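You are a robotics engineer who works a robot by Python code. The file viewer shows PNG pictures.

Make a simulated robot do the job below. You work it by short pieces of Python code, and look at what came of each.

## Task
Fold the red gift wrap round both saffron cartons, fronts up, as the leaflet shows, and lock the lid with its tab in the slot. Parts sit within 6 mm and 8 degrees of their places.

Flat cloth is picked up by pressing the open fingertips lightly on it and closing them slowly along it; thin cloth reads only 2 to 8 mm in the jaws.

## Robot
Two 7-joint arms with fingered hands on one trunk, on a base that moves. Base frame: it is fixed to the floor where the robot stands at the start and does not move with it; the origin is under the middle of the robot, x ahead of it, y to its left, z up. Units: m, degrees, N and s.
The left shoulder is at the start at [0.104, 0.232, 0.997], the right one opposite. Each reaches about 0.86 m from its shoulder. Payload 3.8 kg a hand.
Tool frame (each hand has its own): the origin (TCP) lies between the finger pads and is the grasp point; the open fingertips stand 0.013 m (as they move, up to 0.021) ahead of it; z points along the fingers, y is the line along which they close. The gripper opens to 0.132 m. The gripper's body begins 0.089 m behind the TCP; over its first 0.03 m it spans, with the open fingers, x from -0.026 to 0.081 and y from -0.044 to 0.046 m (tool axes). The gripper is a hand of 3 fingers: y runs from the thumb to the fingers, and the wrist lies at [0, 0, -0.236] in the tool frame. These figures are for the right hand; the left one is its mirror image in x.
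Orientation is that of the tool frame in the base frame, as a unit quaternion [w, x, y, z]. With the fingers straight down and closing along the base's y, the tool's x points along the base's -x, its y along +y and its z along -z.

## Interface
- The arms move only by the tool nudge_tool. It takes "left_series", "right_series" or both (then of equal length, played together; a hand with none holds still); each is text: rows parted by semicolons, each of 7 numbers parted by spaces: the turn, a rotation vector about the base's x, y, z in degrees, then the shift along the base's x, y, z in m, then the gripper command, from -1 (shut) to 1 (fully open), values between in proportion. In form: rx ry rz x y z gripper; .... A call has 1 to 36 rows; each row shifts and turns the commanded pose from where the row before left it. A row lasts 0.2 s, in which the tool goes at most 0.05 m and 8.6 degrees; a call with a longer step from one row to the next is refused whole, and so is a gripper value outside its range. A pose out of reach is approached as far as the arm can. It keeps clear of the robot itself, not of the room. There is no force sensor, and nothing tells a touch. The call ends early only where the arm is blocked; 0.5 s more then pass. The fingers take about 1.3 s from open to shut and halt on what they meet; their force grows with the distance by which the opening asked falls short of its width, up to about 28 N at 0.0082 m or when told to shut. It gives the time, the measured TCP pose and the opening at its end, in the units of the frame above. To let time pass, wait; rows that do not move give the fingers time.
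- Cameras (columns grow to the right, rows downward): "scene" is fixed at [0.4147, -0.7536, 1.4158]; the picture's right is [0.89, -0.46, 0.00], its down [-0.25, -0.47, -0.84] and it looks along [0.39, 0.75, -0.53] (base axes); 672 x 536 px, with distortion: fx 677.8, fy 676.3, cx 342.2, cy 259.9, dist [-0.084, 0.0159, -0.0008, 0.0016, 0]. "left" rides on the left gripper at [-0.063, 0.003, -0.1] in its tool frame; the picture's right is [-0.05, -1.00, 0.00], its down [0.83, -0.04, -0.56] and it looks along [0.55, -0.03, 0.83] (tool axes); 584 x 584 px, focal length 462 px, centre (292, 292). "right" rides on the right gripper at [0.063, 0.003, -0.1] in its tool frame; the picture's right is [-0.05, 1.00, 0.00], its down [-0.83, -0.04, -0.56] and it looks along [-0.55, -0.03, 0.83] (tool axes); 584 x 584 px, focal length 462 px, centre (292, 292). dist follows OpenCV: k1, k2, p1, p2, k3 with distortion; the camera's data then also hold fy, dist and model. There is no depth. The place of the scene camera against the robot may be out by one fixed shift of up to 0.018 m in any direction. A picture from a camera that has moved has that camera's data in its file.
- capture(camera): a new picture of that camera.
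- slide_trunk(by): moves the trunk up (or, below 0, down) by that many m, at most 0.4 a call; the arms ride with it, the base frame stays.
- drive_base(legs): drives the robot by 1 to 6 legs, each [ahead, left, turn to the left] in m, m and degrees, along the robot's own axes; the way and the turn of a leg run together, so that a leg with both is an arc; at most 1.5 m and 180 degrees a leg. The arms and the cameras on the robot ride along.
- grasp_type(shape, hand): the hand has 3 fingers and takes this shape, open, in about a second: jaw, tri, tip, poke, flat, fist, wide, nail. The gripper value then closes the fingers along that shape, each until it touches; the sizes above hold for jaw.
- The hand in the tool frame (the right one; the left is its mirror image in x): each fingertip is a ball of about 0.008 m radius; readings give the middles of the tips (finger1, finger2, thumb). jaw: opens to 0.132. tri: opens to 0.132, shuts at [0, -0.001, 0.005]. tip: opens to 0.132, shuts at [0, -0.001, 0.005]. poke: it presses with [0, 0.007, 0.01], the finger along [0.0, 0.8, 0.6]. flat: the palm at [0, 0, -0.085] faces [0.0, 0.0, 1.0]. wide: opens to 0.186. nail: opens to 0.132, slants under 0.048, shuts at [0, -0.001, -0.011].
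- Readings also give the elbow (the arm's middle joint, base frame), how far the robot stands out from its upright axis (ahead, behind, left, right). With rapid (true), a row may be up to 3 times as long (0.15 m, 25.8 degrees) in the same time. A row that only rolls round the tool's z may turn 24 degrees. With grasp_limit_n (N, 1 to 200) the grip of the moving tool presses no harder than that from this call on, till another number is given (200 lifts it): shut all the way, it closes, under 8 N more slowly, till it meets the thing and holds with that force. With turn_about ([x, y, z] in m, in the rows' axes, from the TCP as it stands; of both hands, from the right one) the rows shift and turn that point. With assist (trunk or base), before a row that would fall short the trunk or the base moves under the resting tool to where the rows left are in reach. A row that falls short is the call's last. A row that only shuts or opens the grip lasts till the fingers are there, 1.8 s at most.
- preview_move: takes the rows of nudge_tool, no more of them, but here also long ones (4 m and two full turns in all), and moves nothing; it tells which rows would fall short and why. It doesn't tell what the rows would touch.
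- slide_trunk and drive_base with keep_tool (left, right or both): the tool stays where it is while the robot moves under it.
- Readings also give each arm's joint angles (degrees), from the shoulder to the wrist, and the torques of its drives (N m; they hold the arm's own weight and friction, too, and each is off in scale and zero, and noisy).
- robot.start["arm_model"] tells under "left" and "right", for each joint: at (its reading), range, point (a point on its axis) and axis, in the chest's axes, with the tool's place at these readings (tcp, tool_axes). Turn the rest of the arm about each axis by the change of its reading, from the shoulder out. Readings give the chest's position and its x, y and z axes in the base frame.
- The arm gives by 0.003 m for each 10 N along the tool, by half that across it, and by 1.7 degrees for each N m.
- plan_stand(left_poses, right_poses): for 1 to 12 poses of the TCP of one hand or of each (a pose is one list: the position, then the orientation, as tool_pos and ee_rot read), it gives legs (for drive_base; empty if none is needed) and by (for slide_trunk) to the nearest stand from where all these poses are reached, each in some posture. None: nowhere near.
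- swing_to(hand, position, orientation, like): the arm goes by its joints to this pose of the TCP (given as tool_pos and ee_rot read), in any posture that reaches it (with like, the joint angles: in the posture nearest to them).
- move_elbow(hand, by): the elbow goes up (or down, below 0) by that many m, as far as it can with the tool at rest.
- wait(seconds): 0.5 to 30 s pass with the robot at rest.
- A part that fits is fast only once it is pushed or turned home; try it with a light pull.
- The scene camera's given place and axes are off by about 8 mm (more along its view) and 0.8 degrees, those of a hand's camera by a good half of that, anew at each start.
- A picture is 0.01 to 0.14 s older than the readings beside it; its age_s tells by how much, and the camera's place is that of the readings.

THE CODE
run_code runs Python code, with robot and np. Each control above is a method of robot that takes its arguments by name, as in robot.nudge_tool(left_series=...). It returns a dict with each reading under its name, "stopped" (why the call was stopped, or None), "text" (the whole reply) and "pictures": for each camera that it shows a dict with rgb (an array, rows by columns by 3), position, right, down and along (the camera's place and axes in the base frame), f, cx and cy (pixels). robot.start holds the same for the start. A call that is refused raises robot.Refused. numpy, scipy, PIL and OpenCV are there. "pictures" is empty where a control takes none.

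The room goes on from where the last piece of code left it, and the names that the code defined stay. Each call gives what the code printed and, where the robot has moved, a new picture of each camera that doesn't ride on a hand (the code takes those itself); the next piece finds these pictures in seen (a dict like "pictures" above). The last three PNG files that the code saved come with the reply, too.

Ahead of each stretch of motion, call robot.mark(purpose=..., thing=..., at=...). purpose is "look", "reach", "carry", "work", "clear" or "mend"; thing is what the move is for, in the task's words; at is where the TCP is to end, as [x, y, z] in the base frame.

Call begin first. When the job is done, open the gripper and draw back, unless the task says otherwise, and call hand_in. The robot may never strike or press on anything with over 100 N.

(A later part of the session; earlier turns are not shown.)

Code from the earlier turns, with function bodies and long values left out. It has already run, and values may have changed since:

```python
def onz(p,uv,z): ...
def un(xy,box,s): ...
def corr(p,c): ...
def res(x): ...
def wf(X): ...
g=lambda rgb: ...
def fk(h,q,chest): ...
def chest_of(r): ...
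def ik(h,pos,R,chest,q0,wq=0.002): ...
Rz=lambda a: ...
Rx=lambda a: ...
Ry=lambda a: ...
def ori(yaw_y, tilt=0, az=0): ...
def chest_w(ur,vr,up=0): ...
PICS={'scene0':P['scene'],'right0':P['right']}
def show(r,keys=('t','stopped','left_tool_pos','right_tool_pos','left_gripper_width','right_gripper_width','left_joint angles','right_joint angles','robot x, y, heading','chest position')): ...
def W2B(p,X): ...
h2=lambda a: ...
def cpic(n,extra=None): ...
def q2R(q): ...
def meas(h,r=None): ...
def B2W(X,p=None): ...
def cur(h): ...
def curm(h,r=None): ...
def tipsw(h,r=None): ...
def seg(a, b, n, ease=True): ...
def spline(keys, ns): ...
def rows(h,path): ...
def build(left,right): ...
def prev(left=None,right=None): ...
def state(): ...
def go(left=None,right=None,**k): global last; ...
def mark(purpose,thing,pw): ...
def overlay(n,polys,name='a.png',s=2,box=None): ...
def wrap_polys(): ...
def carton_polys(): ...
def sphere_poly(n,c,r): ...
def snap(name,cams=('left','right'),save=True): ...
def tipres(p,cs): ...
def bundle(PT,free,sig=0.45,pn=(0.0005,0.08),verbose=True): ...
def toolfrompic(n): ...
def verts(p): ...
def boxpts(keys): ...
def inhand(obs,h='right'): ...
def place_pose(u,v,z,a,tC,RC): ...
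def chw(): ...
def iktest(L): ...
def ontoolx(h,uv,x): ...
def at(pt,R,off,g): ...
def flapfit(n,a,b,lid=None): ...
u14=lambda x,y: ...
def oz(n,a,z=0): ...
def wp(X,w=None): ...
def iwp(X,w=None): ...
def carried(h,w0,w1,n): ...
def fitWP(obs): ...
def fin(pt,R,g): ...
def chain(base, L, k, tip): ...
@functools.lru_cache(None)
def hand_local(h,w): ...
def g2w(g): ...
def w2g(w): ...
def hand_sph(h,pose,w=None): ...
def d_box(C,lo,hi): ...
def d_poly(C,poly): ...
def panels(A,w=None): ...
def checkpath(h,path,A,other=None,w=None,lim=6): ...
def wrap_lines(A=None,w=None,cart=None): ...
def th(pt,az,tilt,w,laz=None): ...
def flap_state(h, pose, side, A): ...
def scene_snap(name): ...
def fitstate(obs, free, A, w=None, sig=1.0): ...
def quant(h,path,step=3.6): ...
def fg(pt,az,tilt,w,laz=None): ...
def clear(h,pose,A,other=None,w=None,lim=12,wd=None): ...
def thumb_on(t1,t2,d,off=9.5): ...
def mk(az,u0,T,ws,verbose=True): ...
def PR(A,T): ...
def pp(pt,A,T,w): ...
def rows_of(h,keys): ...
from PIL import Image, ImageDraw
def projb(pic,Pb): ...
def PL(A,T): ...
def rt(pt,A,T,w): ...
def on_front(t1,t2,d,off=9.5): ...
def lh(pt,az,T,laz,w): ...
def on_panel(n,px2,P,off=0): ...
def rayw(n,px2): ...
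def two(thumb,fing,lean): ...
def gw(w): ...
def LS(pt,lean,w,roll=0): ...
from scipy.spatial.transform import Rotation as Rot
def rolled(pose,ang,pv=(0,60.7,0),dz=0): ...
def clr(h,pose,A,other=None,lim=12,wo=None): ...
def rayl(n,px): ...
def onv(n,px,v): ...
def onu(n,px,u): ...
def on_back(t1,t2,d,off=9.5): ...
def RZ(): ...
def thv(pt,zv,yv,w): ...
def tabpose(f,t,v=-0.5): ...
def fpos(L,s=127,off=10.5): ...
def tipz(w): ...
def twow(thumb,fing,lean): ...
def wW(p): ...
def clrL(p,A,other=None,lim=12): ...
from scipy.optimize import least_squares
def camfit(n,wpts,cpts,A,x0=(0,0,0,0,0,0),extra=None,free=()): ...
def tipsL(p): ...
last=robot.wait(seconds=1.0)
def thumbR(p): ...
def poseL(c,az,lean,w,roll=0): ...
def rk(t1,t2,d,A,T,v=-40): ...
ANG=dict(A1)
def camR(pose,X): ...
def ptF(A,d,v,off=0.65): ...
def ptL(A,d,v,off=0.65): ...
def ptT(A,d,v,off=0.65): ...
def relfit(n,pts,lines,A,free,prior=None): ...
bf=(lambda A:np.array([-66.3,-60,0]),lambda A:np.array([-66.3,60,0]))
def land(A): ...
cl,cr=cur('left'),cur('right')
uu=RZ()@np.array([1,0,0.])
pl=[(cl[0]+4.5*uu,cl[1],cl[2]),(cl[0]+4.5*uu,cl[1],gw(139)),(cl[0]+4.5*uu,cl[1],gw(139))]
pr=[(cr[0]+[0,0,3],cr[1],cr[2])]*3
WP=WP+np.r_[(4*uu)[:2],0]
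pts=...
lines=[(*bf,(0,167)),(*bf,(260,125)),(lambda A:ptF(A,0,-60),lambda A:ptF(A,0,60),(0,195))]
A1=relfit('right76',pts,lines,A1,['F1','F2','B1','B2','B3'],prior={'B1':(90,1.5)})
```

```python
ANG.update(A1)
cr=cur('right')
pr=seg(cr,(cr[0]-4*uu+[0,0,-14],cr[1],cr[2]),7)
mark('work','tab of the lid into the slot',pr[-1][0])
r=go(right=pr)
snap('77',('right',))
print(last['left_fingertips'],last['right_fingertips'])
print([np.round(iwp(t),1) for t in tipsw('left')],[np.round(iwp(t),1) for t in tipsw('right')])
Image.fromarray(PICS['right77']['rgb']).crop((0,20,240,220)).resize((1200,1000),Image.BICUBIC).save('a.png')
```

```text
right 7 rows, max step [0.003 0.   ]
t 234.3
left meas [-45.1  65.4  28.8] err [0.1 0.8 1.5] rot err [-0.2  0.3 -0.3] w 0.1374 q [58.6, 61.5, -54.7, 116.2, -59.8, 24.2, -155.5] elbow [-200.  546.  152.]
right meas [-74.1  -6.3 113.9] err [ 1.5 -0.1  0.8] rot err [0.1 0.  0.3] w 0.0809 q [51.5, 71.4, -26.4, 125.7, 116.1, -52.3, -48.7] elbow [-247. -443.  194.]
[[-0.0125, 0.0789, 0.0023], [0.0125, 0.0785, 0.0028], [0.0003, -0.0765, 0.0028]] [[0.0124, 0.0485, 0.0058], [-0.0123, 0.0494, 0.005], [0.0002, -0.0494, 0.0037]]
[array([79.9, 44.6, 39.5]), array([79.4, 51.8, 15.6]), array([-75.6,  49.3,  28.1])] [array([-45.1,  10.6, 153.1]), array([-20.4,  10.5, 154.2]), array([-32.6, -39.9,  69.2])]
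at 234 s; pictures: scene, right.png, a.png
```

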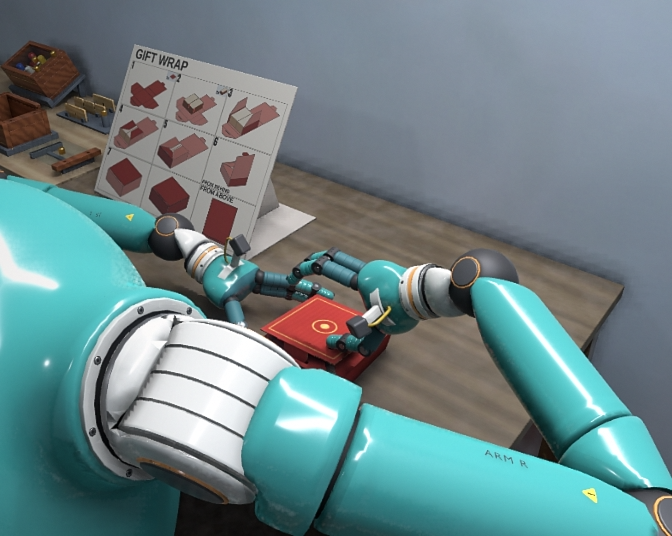

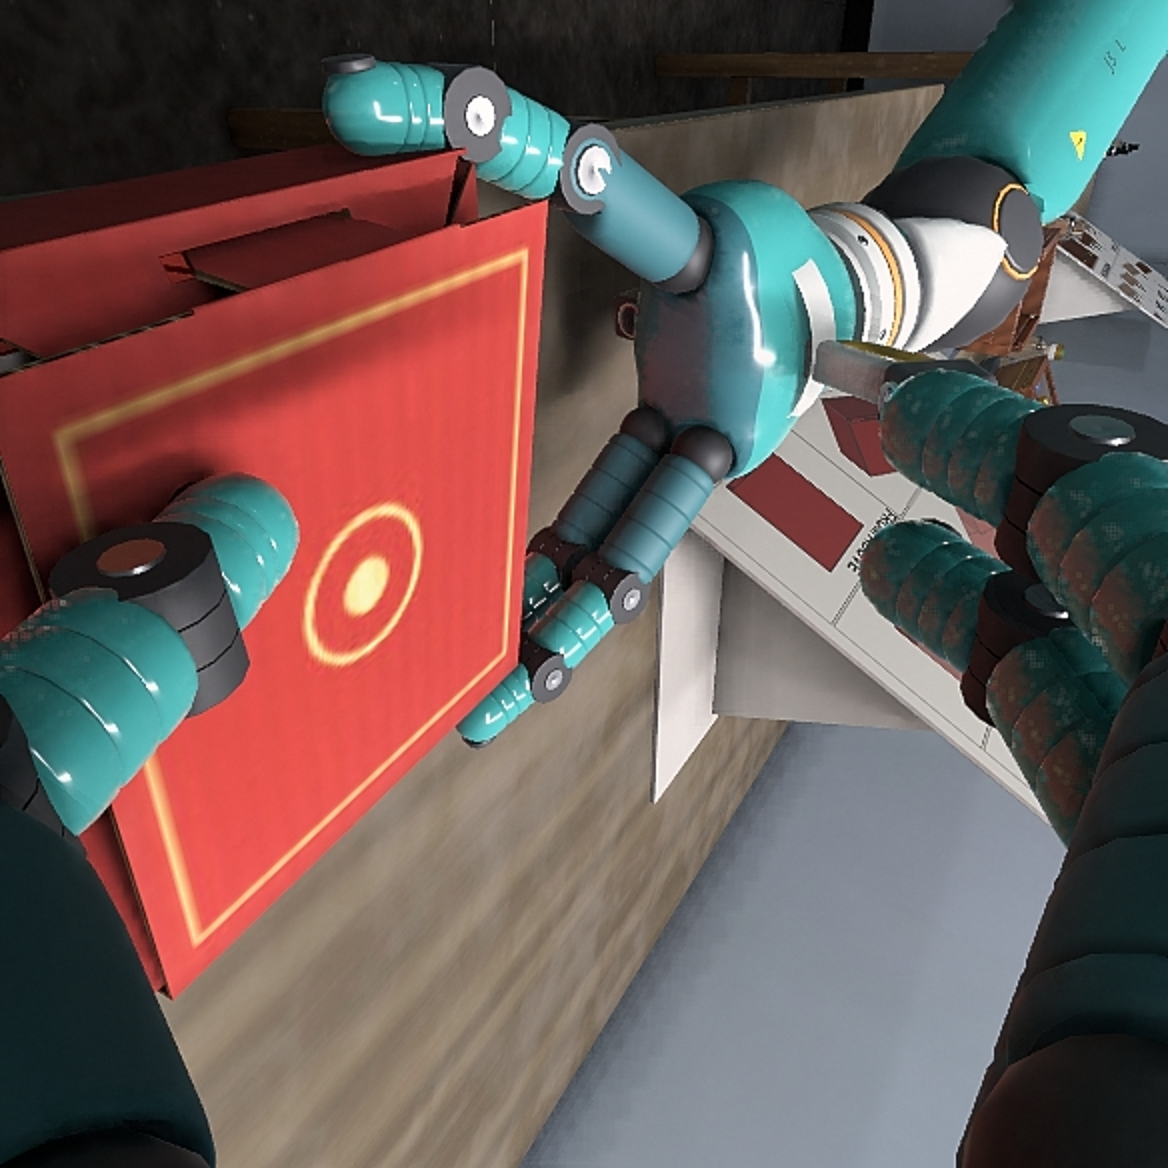

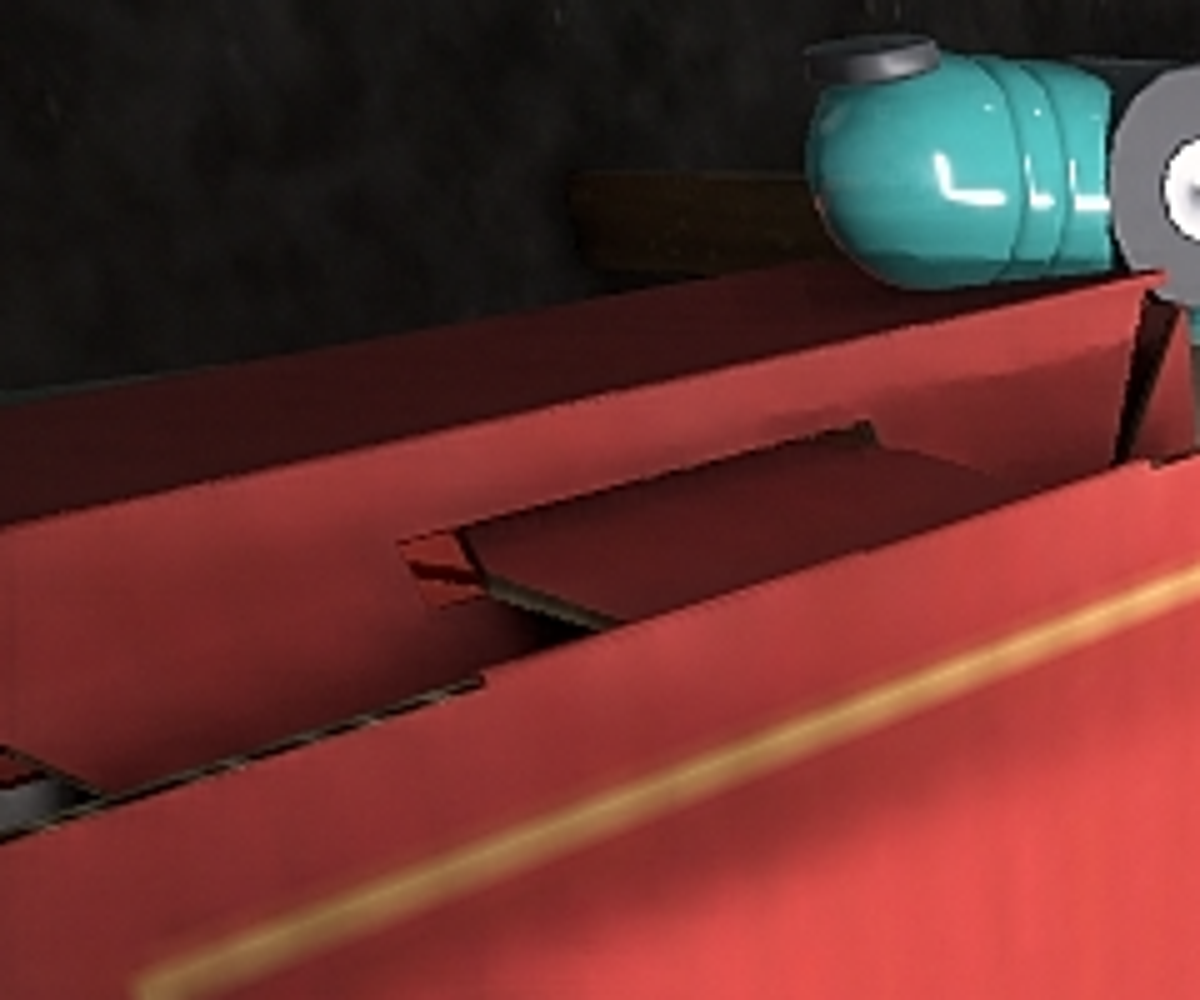

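```python
cr=cur('right')
pr=seg(cr,(cr[0]-1.5*uu+[0,0,-13.5],cr[1],cr[2]),7)
mark('work','tab of the lid into the slot',pr[-1][0])
r=go(right=pr)
snap('78',('left','right'))
print(last['left_fingertips'],last['right_fingertips'])
print([np.round(iwp(t),1) for t in tipsw('left')],[np.round(iwp(t),1) for t in tipsw('right')])
Image.fromarray(PICS['right78']['rgb']).crop((40,40,280,240)).resize((1200,1000),Image.BICUBIC).save('a.png')
```

```text
right 7 rows, max step [0.002 0.   ]
t 236.2
left meas [-45.4  65.2  28.8] err [-0.2  0.6  1.5] rot err [-0.2  0.3 -0.3] w 0.134 q [58.6, 61.5, -54.7, 116.2, -59.8, 24.2, -155.5] elbow [-200.  546.  152.]
right meas [-76.4  -6.  100.6] err [0.8 0.4 1. ] rot err [0.1 0.  0.3] w 0.0811 q [50.0, 70.8, -27.0, 125.4, 115.1, -51.9, -50.1] elbow [-250. -443.  188.]
[[-0.0125, 0.0789, 0.0023], [0.0125, 0.0785, 0.0028], [-0.0001, -0.0745, 0.0046]] [[0.0124, 0.0485, 0.0058], [-0.0123, 0.0494, 0.005], [0.0002, -0.0494, 0.0037]]
[array([79.6, 44.5, 39.5]), array([79.1, 51.6, 15.6]), array([-73.9,  47.3,  27.9])] [array([-47.3,  11.1, 139.8]), array([-22.6,  11. , 140.9]), array([-34.8, -39.4,  55.9])]
at 236 s; pictures: scene, left.png, right.png, a.png
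```

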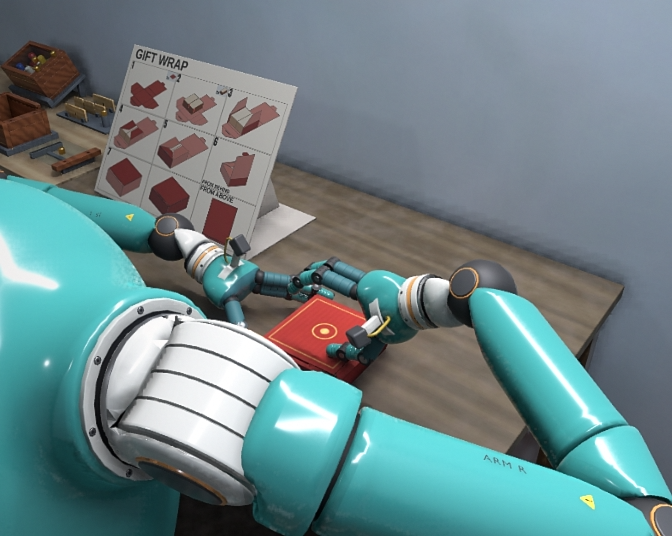

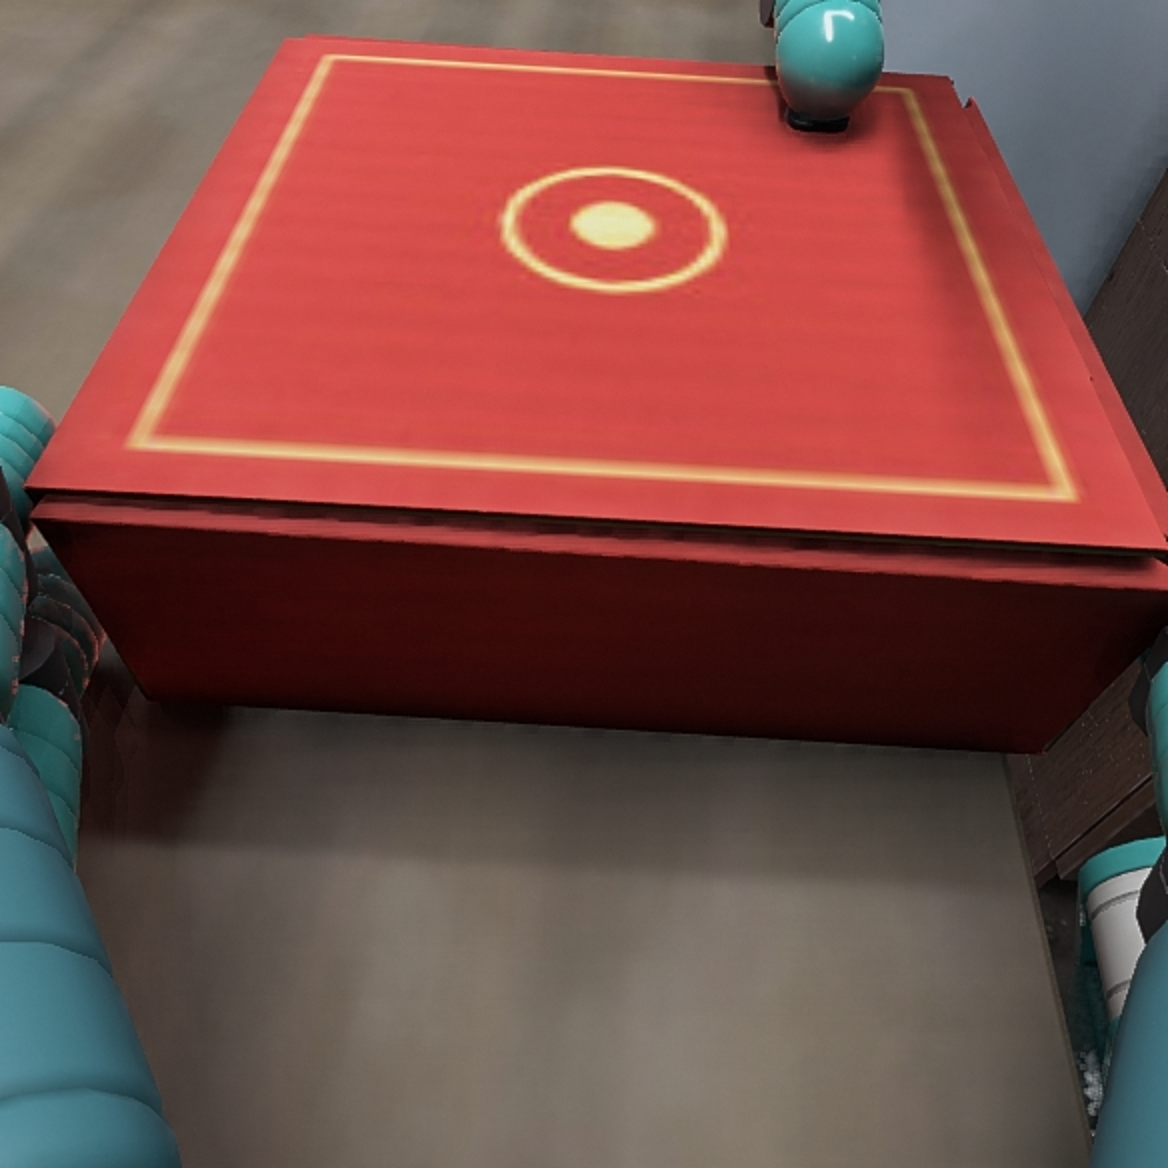

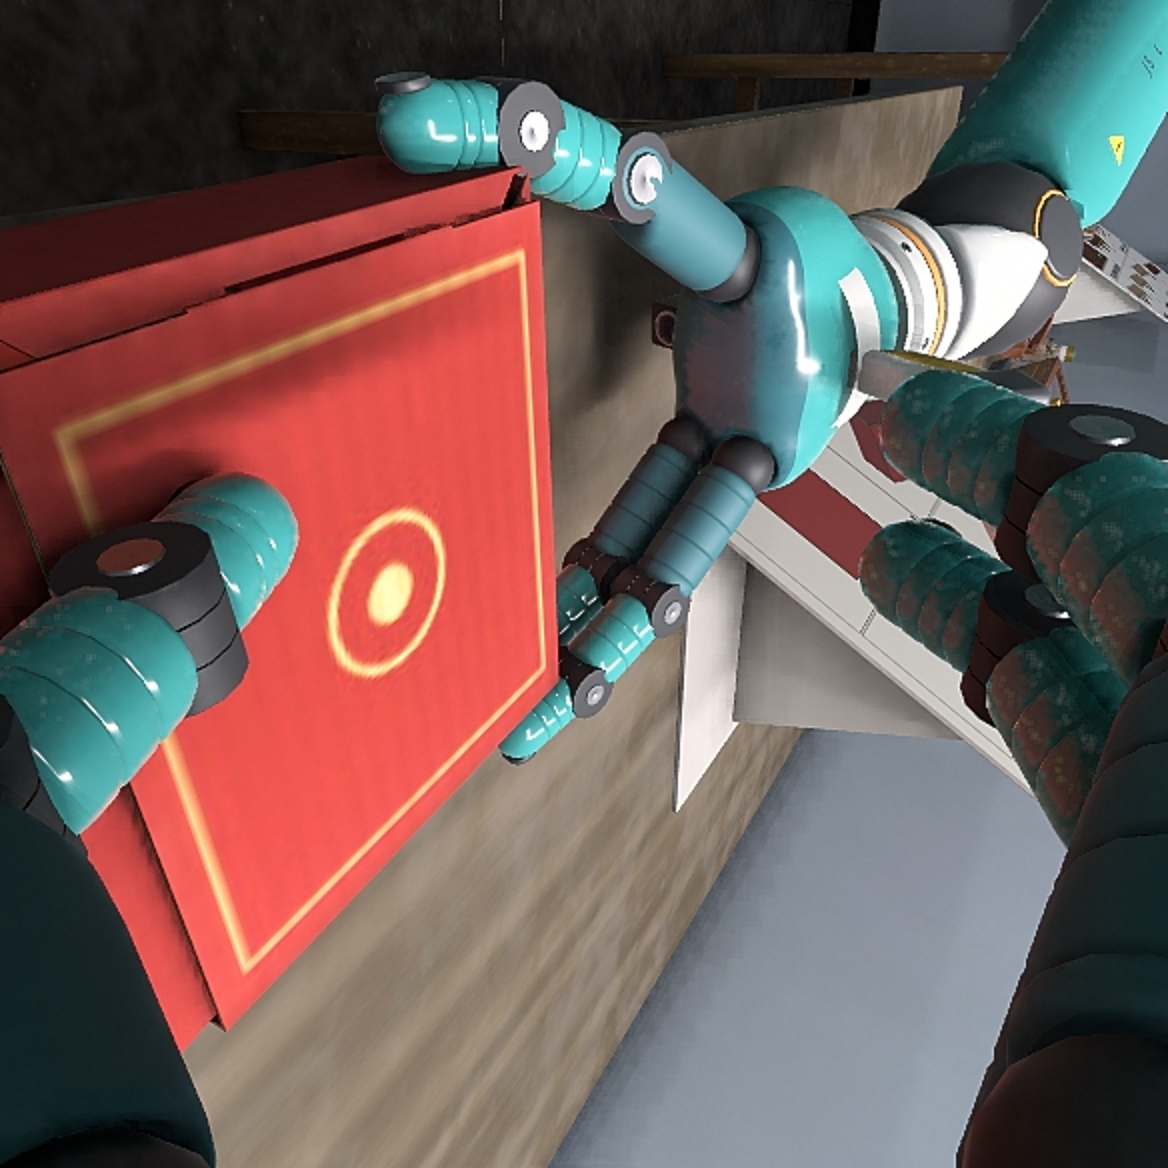

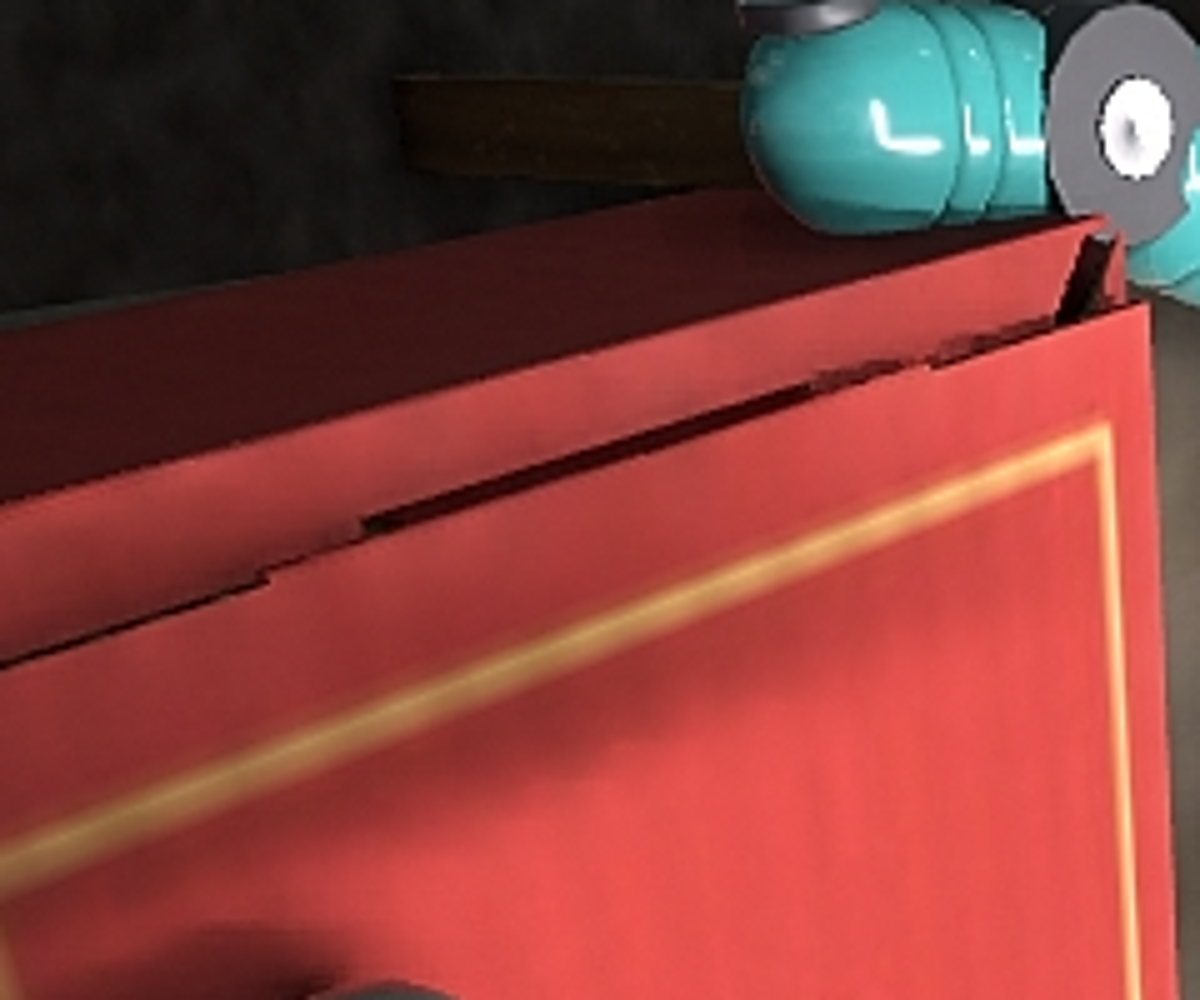

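```python
cr=cur('right')
pr=seg(cr,(cr[0]+[0,0,-5],cr[1],cr[2]),3)
mark('work','tab of the lid into the slot',pr[-1][0])
r=go(right=pr)
last=robot.wait(seconds=3.0); state()
snap('79',('left','right'))
print(last['left_fingertips'],last['right_fingertips'],last['right_joint torques'])
print([np.round(iwp(t),1) for t in tipsw('left')],[np.round(iwp(t),1) for t in tipsw('right')])
```

```text
right 3 rows, max step [0.002 0.   ]
t 237.3
left meas [-47.2  64.7  29.9] err [-2.   0.1  2.6] rot err [-0.2  0.3 -0.3] w 0.1374 q [58.5, 61.5, -54.6, 116.2, -59.7, 24.4, -155.7] elbow [-200.  546.  152.]
right meas [-75.5  -7.4  98.9] err [ 1.7 -1.1  4.3] rot err [-0.  -0.   0.2] w 0.0811 q [49.9, 70.6, -27.3, 125.3, 114.6, -51.9, -50.2] elbow [-249. -443.  189.]
left meas [-47.   64.4  29.8] err [-1.8 -0.2  2.5] rot err [-0.2  0.3 -0.3] w 0.1347 q [58.6, 61.5, -54.7, 116.2, -59.8, 24.1, -155.5] elbow [-200.  546.  152.]
right meas [-76.   -4.6  99.2] err [1.2 1.7 4.6] rot err [0.1 0.1 0.2] w 0.0821 q [50.2, 70.6, -27.4, 125.4, 114.6, -51.8, -49.8] elbow [-248. -443.  188.]
[[-0.0125, 0.0789, 0.0023], [0.0125, 0.0785, 0.0028], [-0.0001, -0.0728, 0.0038]] [[0.0124, 0.0485, 0.0058], [-0.0123, 0.0494, 0.005], [0.0004, -0.05, 0.004]] [3.82, 14.32, 1.28, 0.25, -0.72, -0.78, 0.04]
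[array([77.9, 43.8, 40.5]), array([77.4, 50.9, 16.6]), array([-73.8,  47.3,  29.2])] [array([-46.7,  12.4, 138.4]), array([-22. ,  12.3, 139.5]), array([-34.6, -38.1,  53.8])]
at 240 s; pictures: scene, left.png, right.png
```

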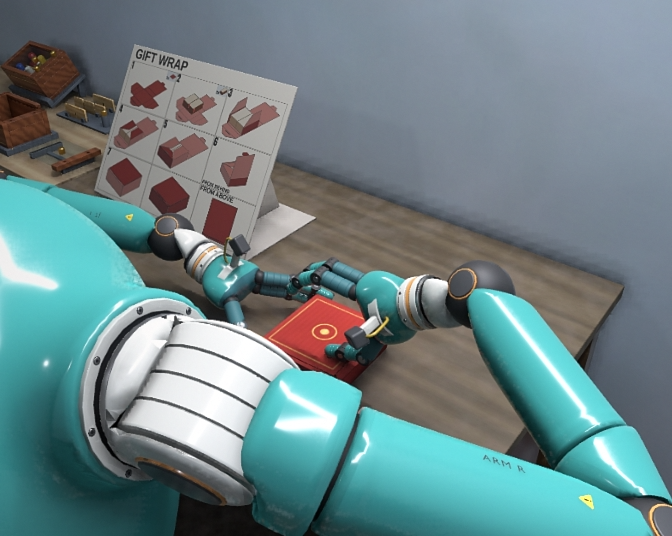

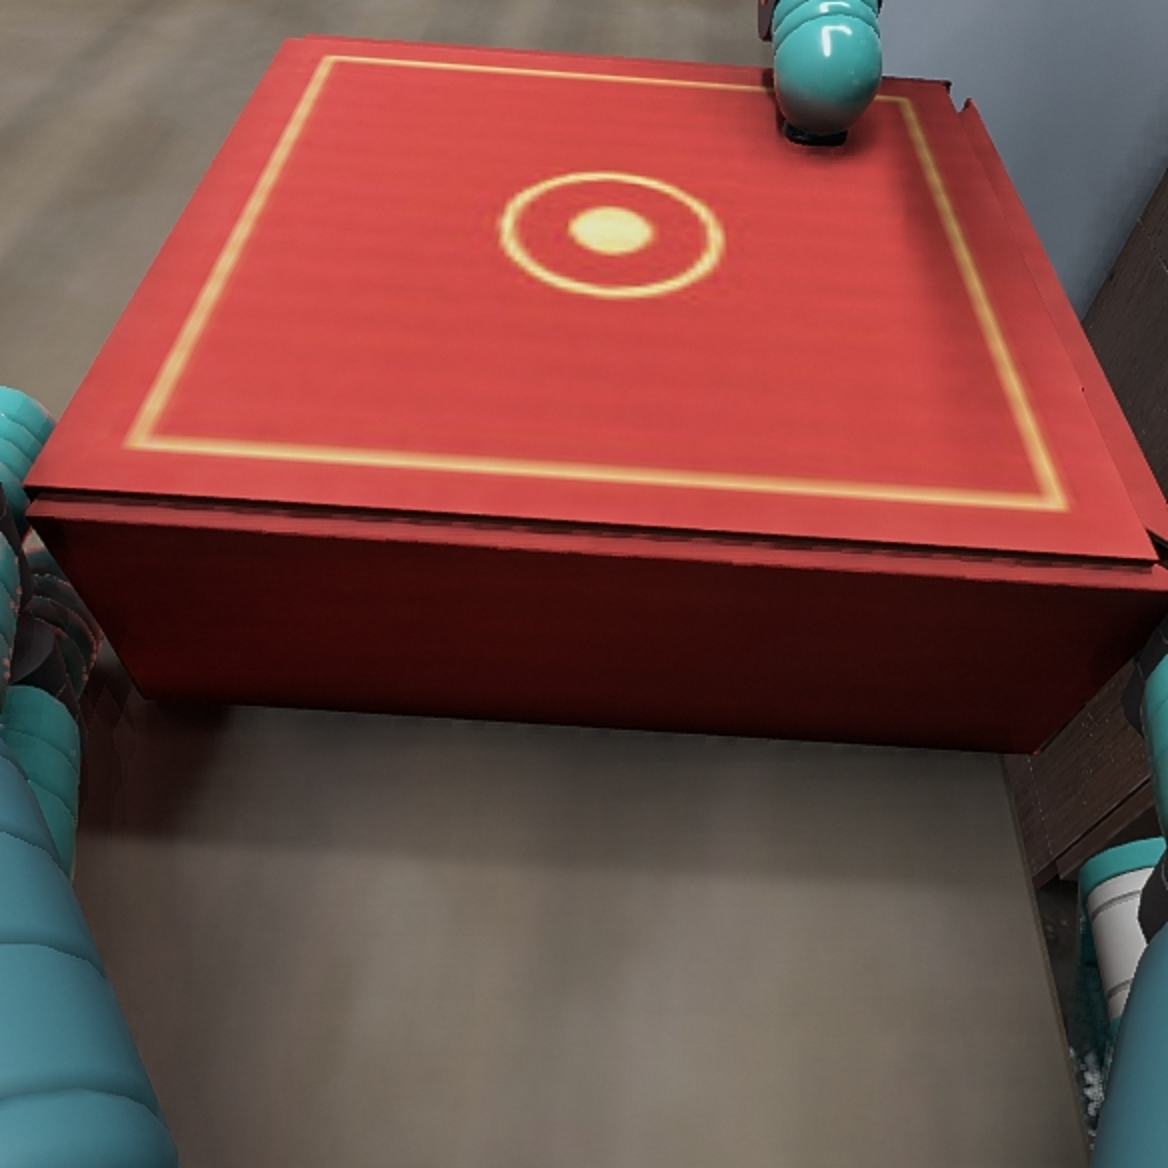

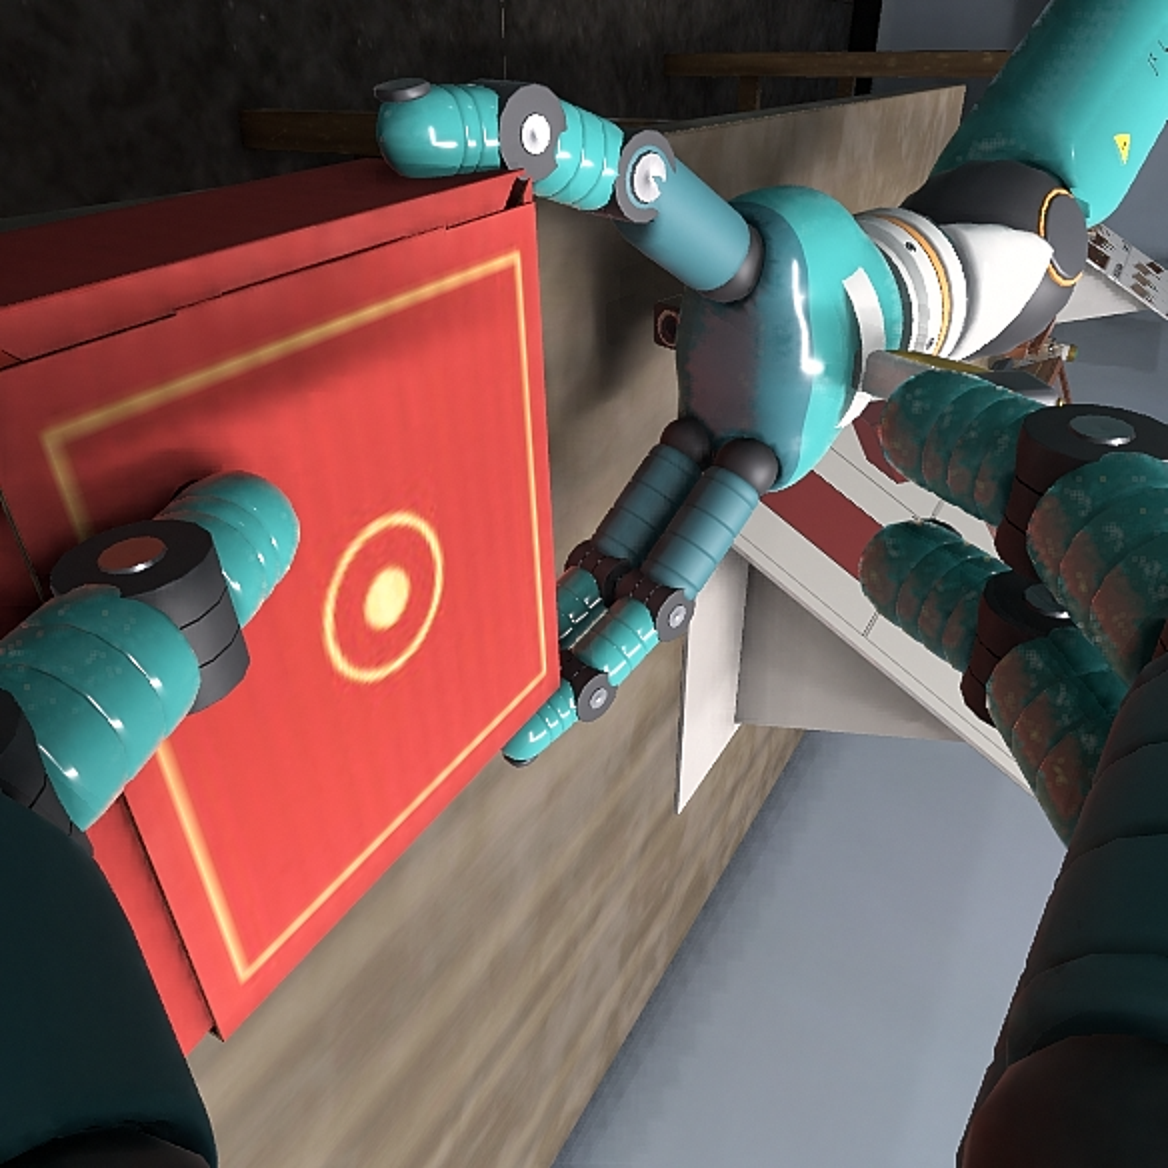

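```python
cr=cur('right')
pr=seg(cr,(cr[0]+[0,0,13],cr[1],cr[2]),4)
mark('clear','lid of the gift wrap',pr[-1][0])
r=go(right=pr)
snap('80',('left','right'))
print([np.round(iwp(t),1) for t in tipsw('left')],[np.round(iwp(t),1) for t in tipsw('right')])
```

```text
right 4 rows, max step [0.004 0.   ]
t 241.6
left meas [-44.2  65.1  30.1] err [0.9 0.5 2.8] rot err [-0.2  0.3 -0.3] w 0.1331 q [58.6, 61.5, -54.7, 116.2, -59.8, 24.2, -155.6] elbow [-200.  546.  152.]
right meas [-75.   -6.1 107. ] err [ 2.2  0.3 -0.6] rot err [0.  0.3 0.3] w 0.0843 q [50.8, 71.0, -26.6, 125.8, 115.2, -52.3, -48.7] elbow [-247. -441.  190.]
[array([81.9, 43.3, 39.4]), array([80.2, 51.5, 16.9]), array([-70.6,  46. ,  29.2])] [array([-45.7,  11. , 146.2]), array([-21. ,  10.9, 147.2]), array([-33.1, -44.6,  55.3])]
at 242 s; pictures: scene, left.png, right.png
```

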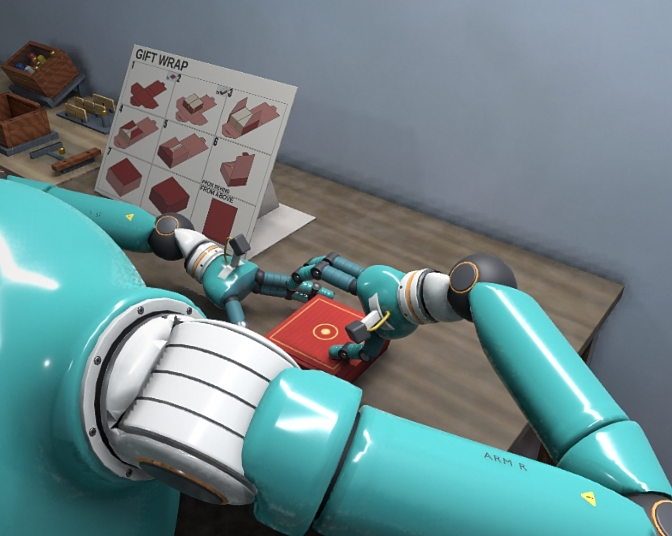

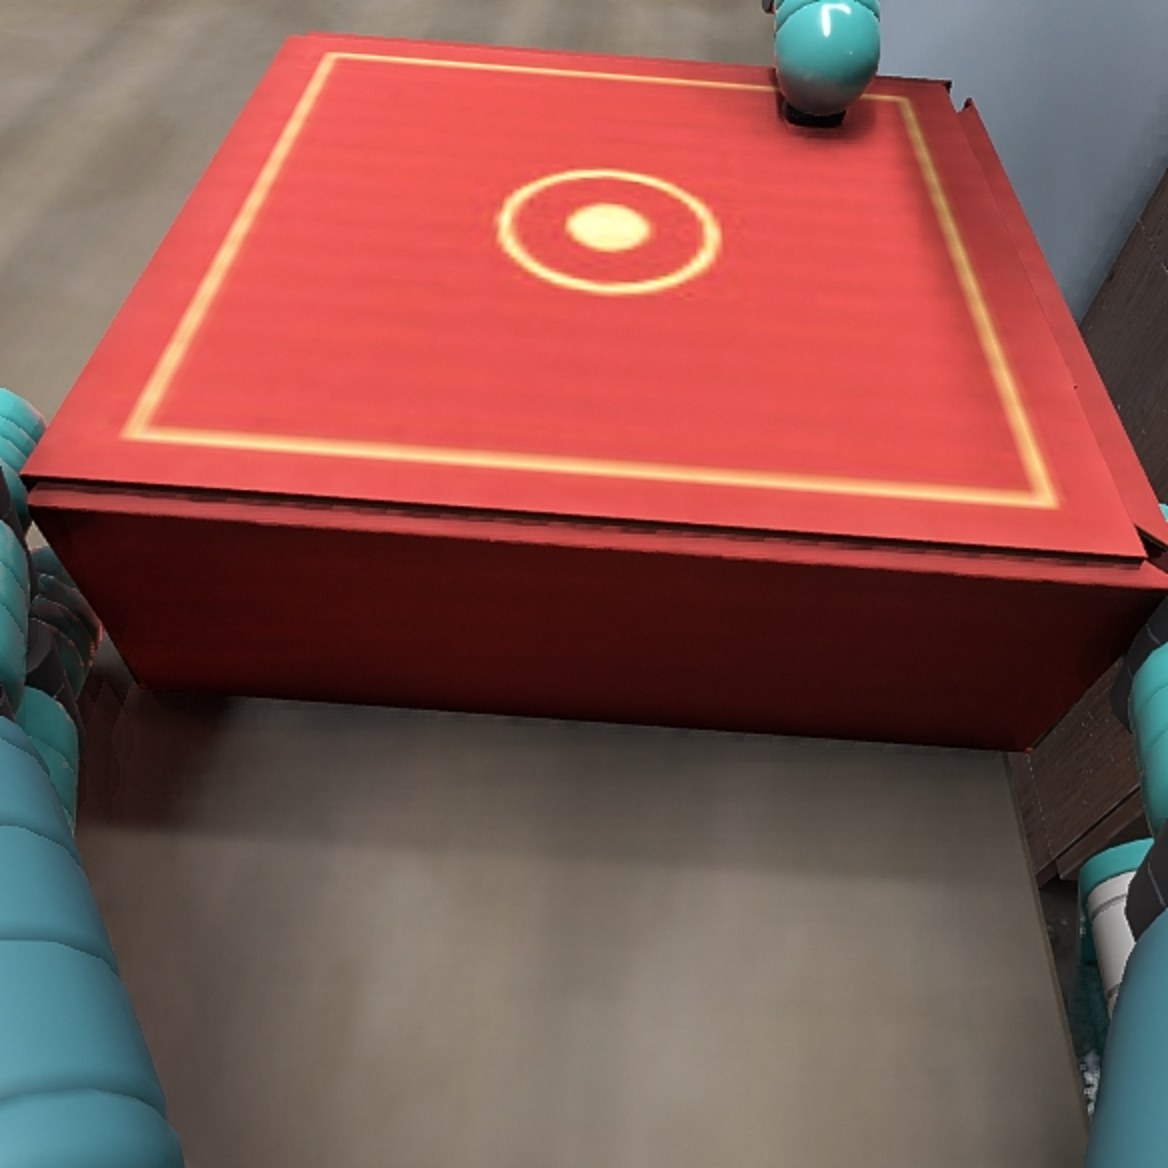

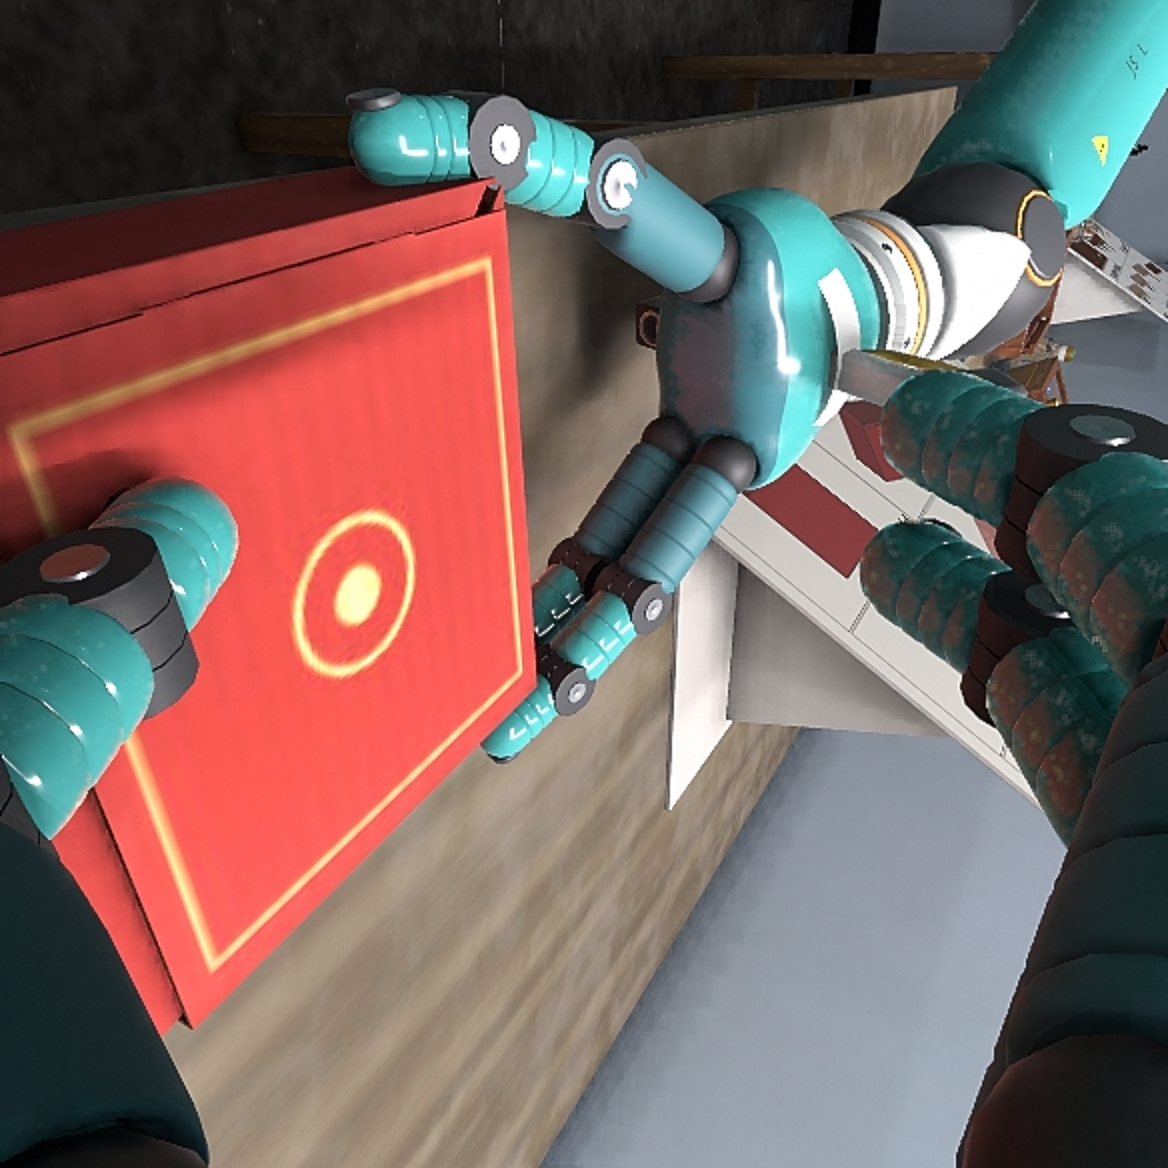

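```python
last=robot.wait(seconds=0.5); state()
snap('81',('left',))
print([np.round(iwp(t),1) for t in tipsw('left')],[np.round(iwp(t),1) for t in tipsw('right')])
```

```text
left meas [-44.1  65.4  30.1] err [1.1 0.8 2.8] rot err [-0.2  0.3 -0.3] w 0.1329 q [58.6, 61.5, -54.6, 116.2, -59.8, 24.2, -155.6] elbow [-200.  546.  152.]
right meas [-75.   -5.9 107.2] err [ 2.1  0.4 -0.4] rot err [0.  0.3 0.3] w 0.0827 q [50.8, 71.0, -26.6, 125.8, 115.2, -52.3, -48.7] elbow [-247. -441.  190.]
[array([80.1, 44. , 40.1]), array([81. , 51.2, 17.2]), array([-70.5,  47. ,  29.3])] [array([-45.8,  11.1, 146.4]), array([-21. ,  11. , 147.4]), array([-32.8, -39.9,  60.6])]
at 242 s; pictures: scene, left.png
```

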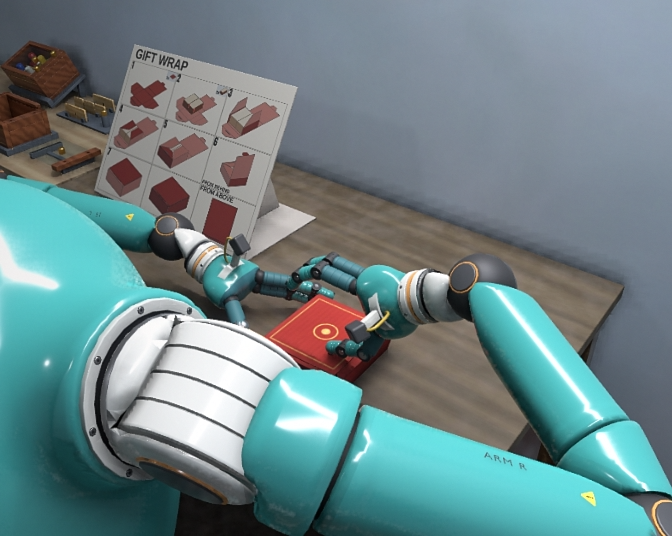

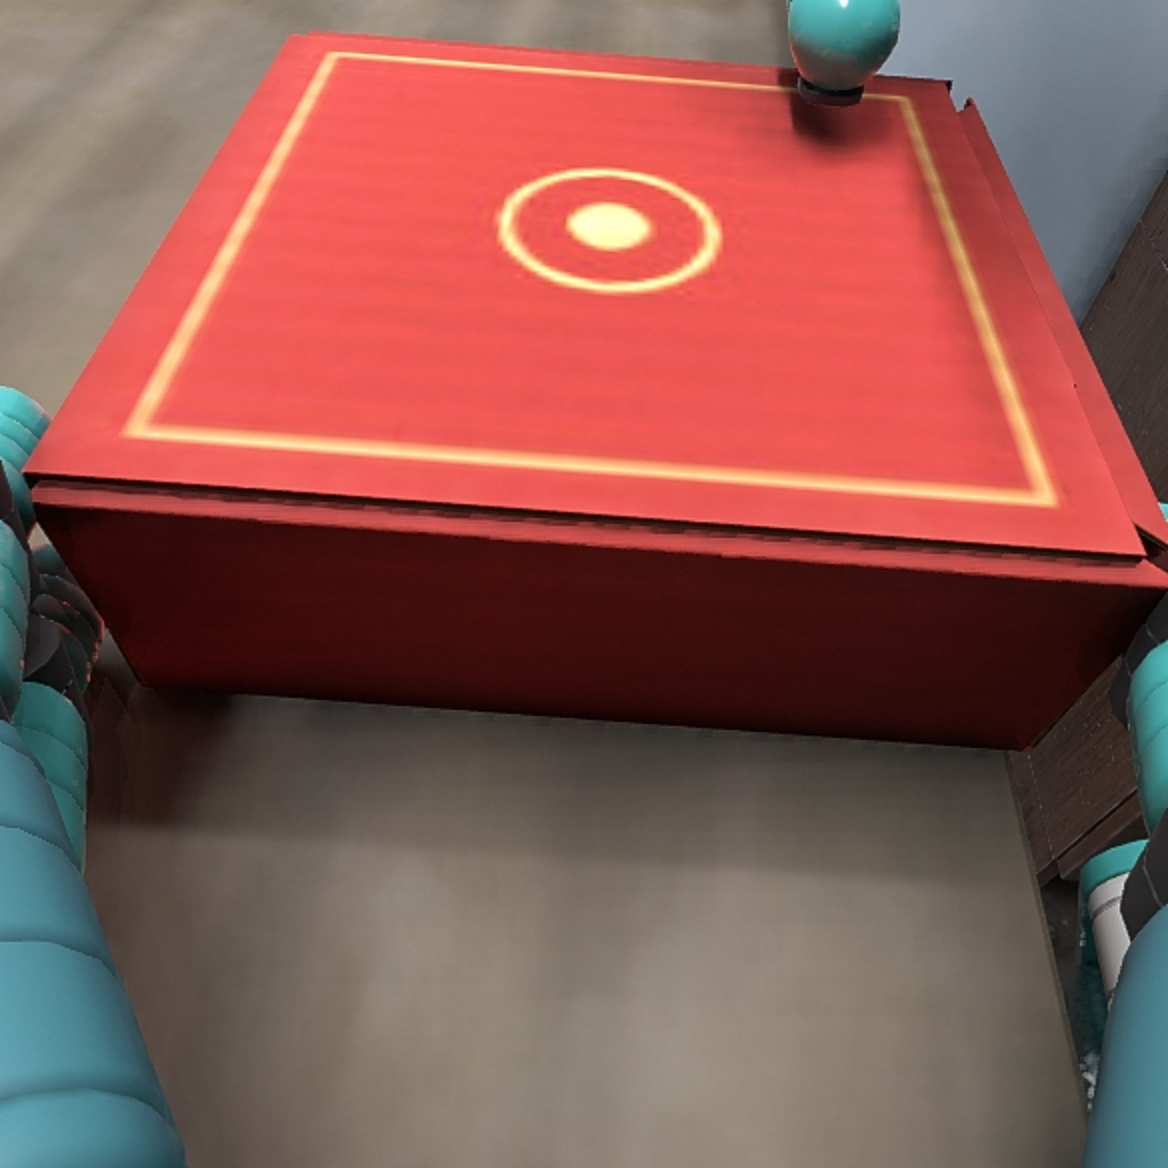

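```python
snap('81',('right',),save=False)
obs=[('left81','L1',1,(140,686)),('left81','L1',0,(1030,750)),('left81','L2',1,(33,503)),('left81','L2',0,(1171,588)),('left81','B2',1,(24,474)),('left81','B2',2,(1146,556)),('left81','B2',0,(291,36)),('left81','R2',1,(311,33)),('left81','R2',0,(951,82)),('left81','F2',0,(970,98))]
A1=dict(ANG);A1.update(F1=90,F2=88,B1=90,B2=91,R1=80,R2=98,L1=88,L2=90)
w_,A1=fitstate(obs,['L1','R1','F1','B1','B2'],A1,sig=2)
overlay('left81',wrap_lines(A1,w_),'a.png',s=2)
overlay('right81',wrap_lines(A1,w_),'b.png',s=2)
print(rayl('left81',(584,584))[0])
```

```text
WP [-40.4  11.1   1.1] {'L1': 88.8, 'R1': 73.5, 'F1': 88.6, 'B1': 90.9, 'B2': 89.5} res [ 2.4  1.5 -2.3  0.9 -1.1 -0.4  1.6 -0.9 -0.4 -1.1  0.3  0.3  0.5 -2.  -0.4  0.7 -0.9  0.7  0.  -0. ]
[ 10.6776 127.0013 120.2918]
at 242 s; pictures: a.png, b.png
```

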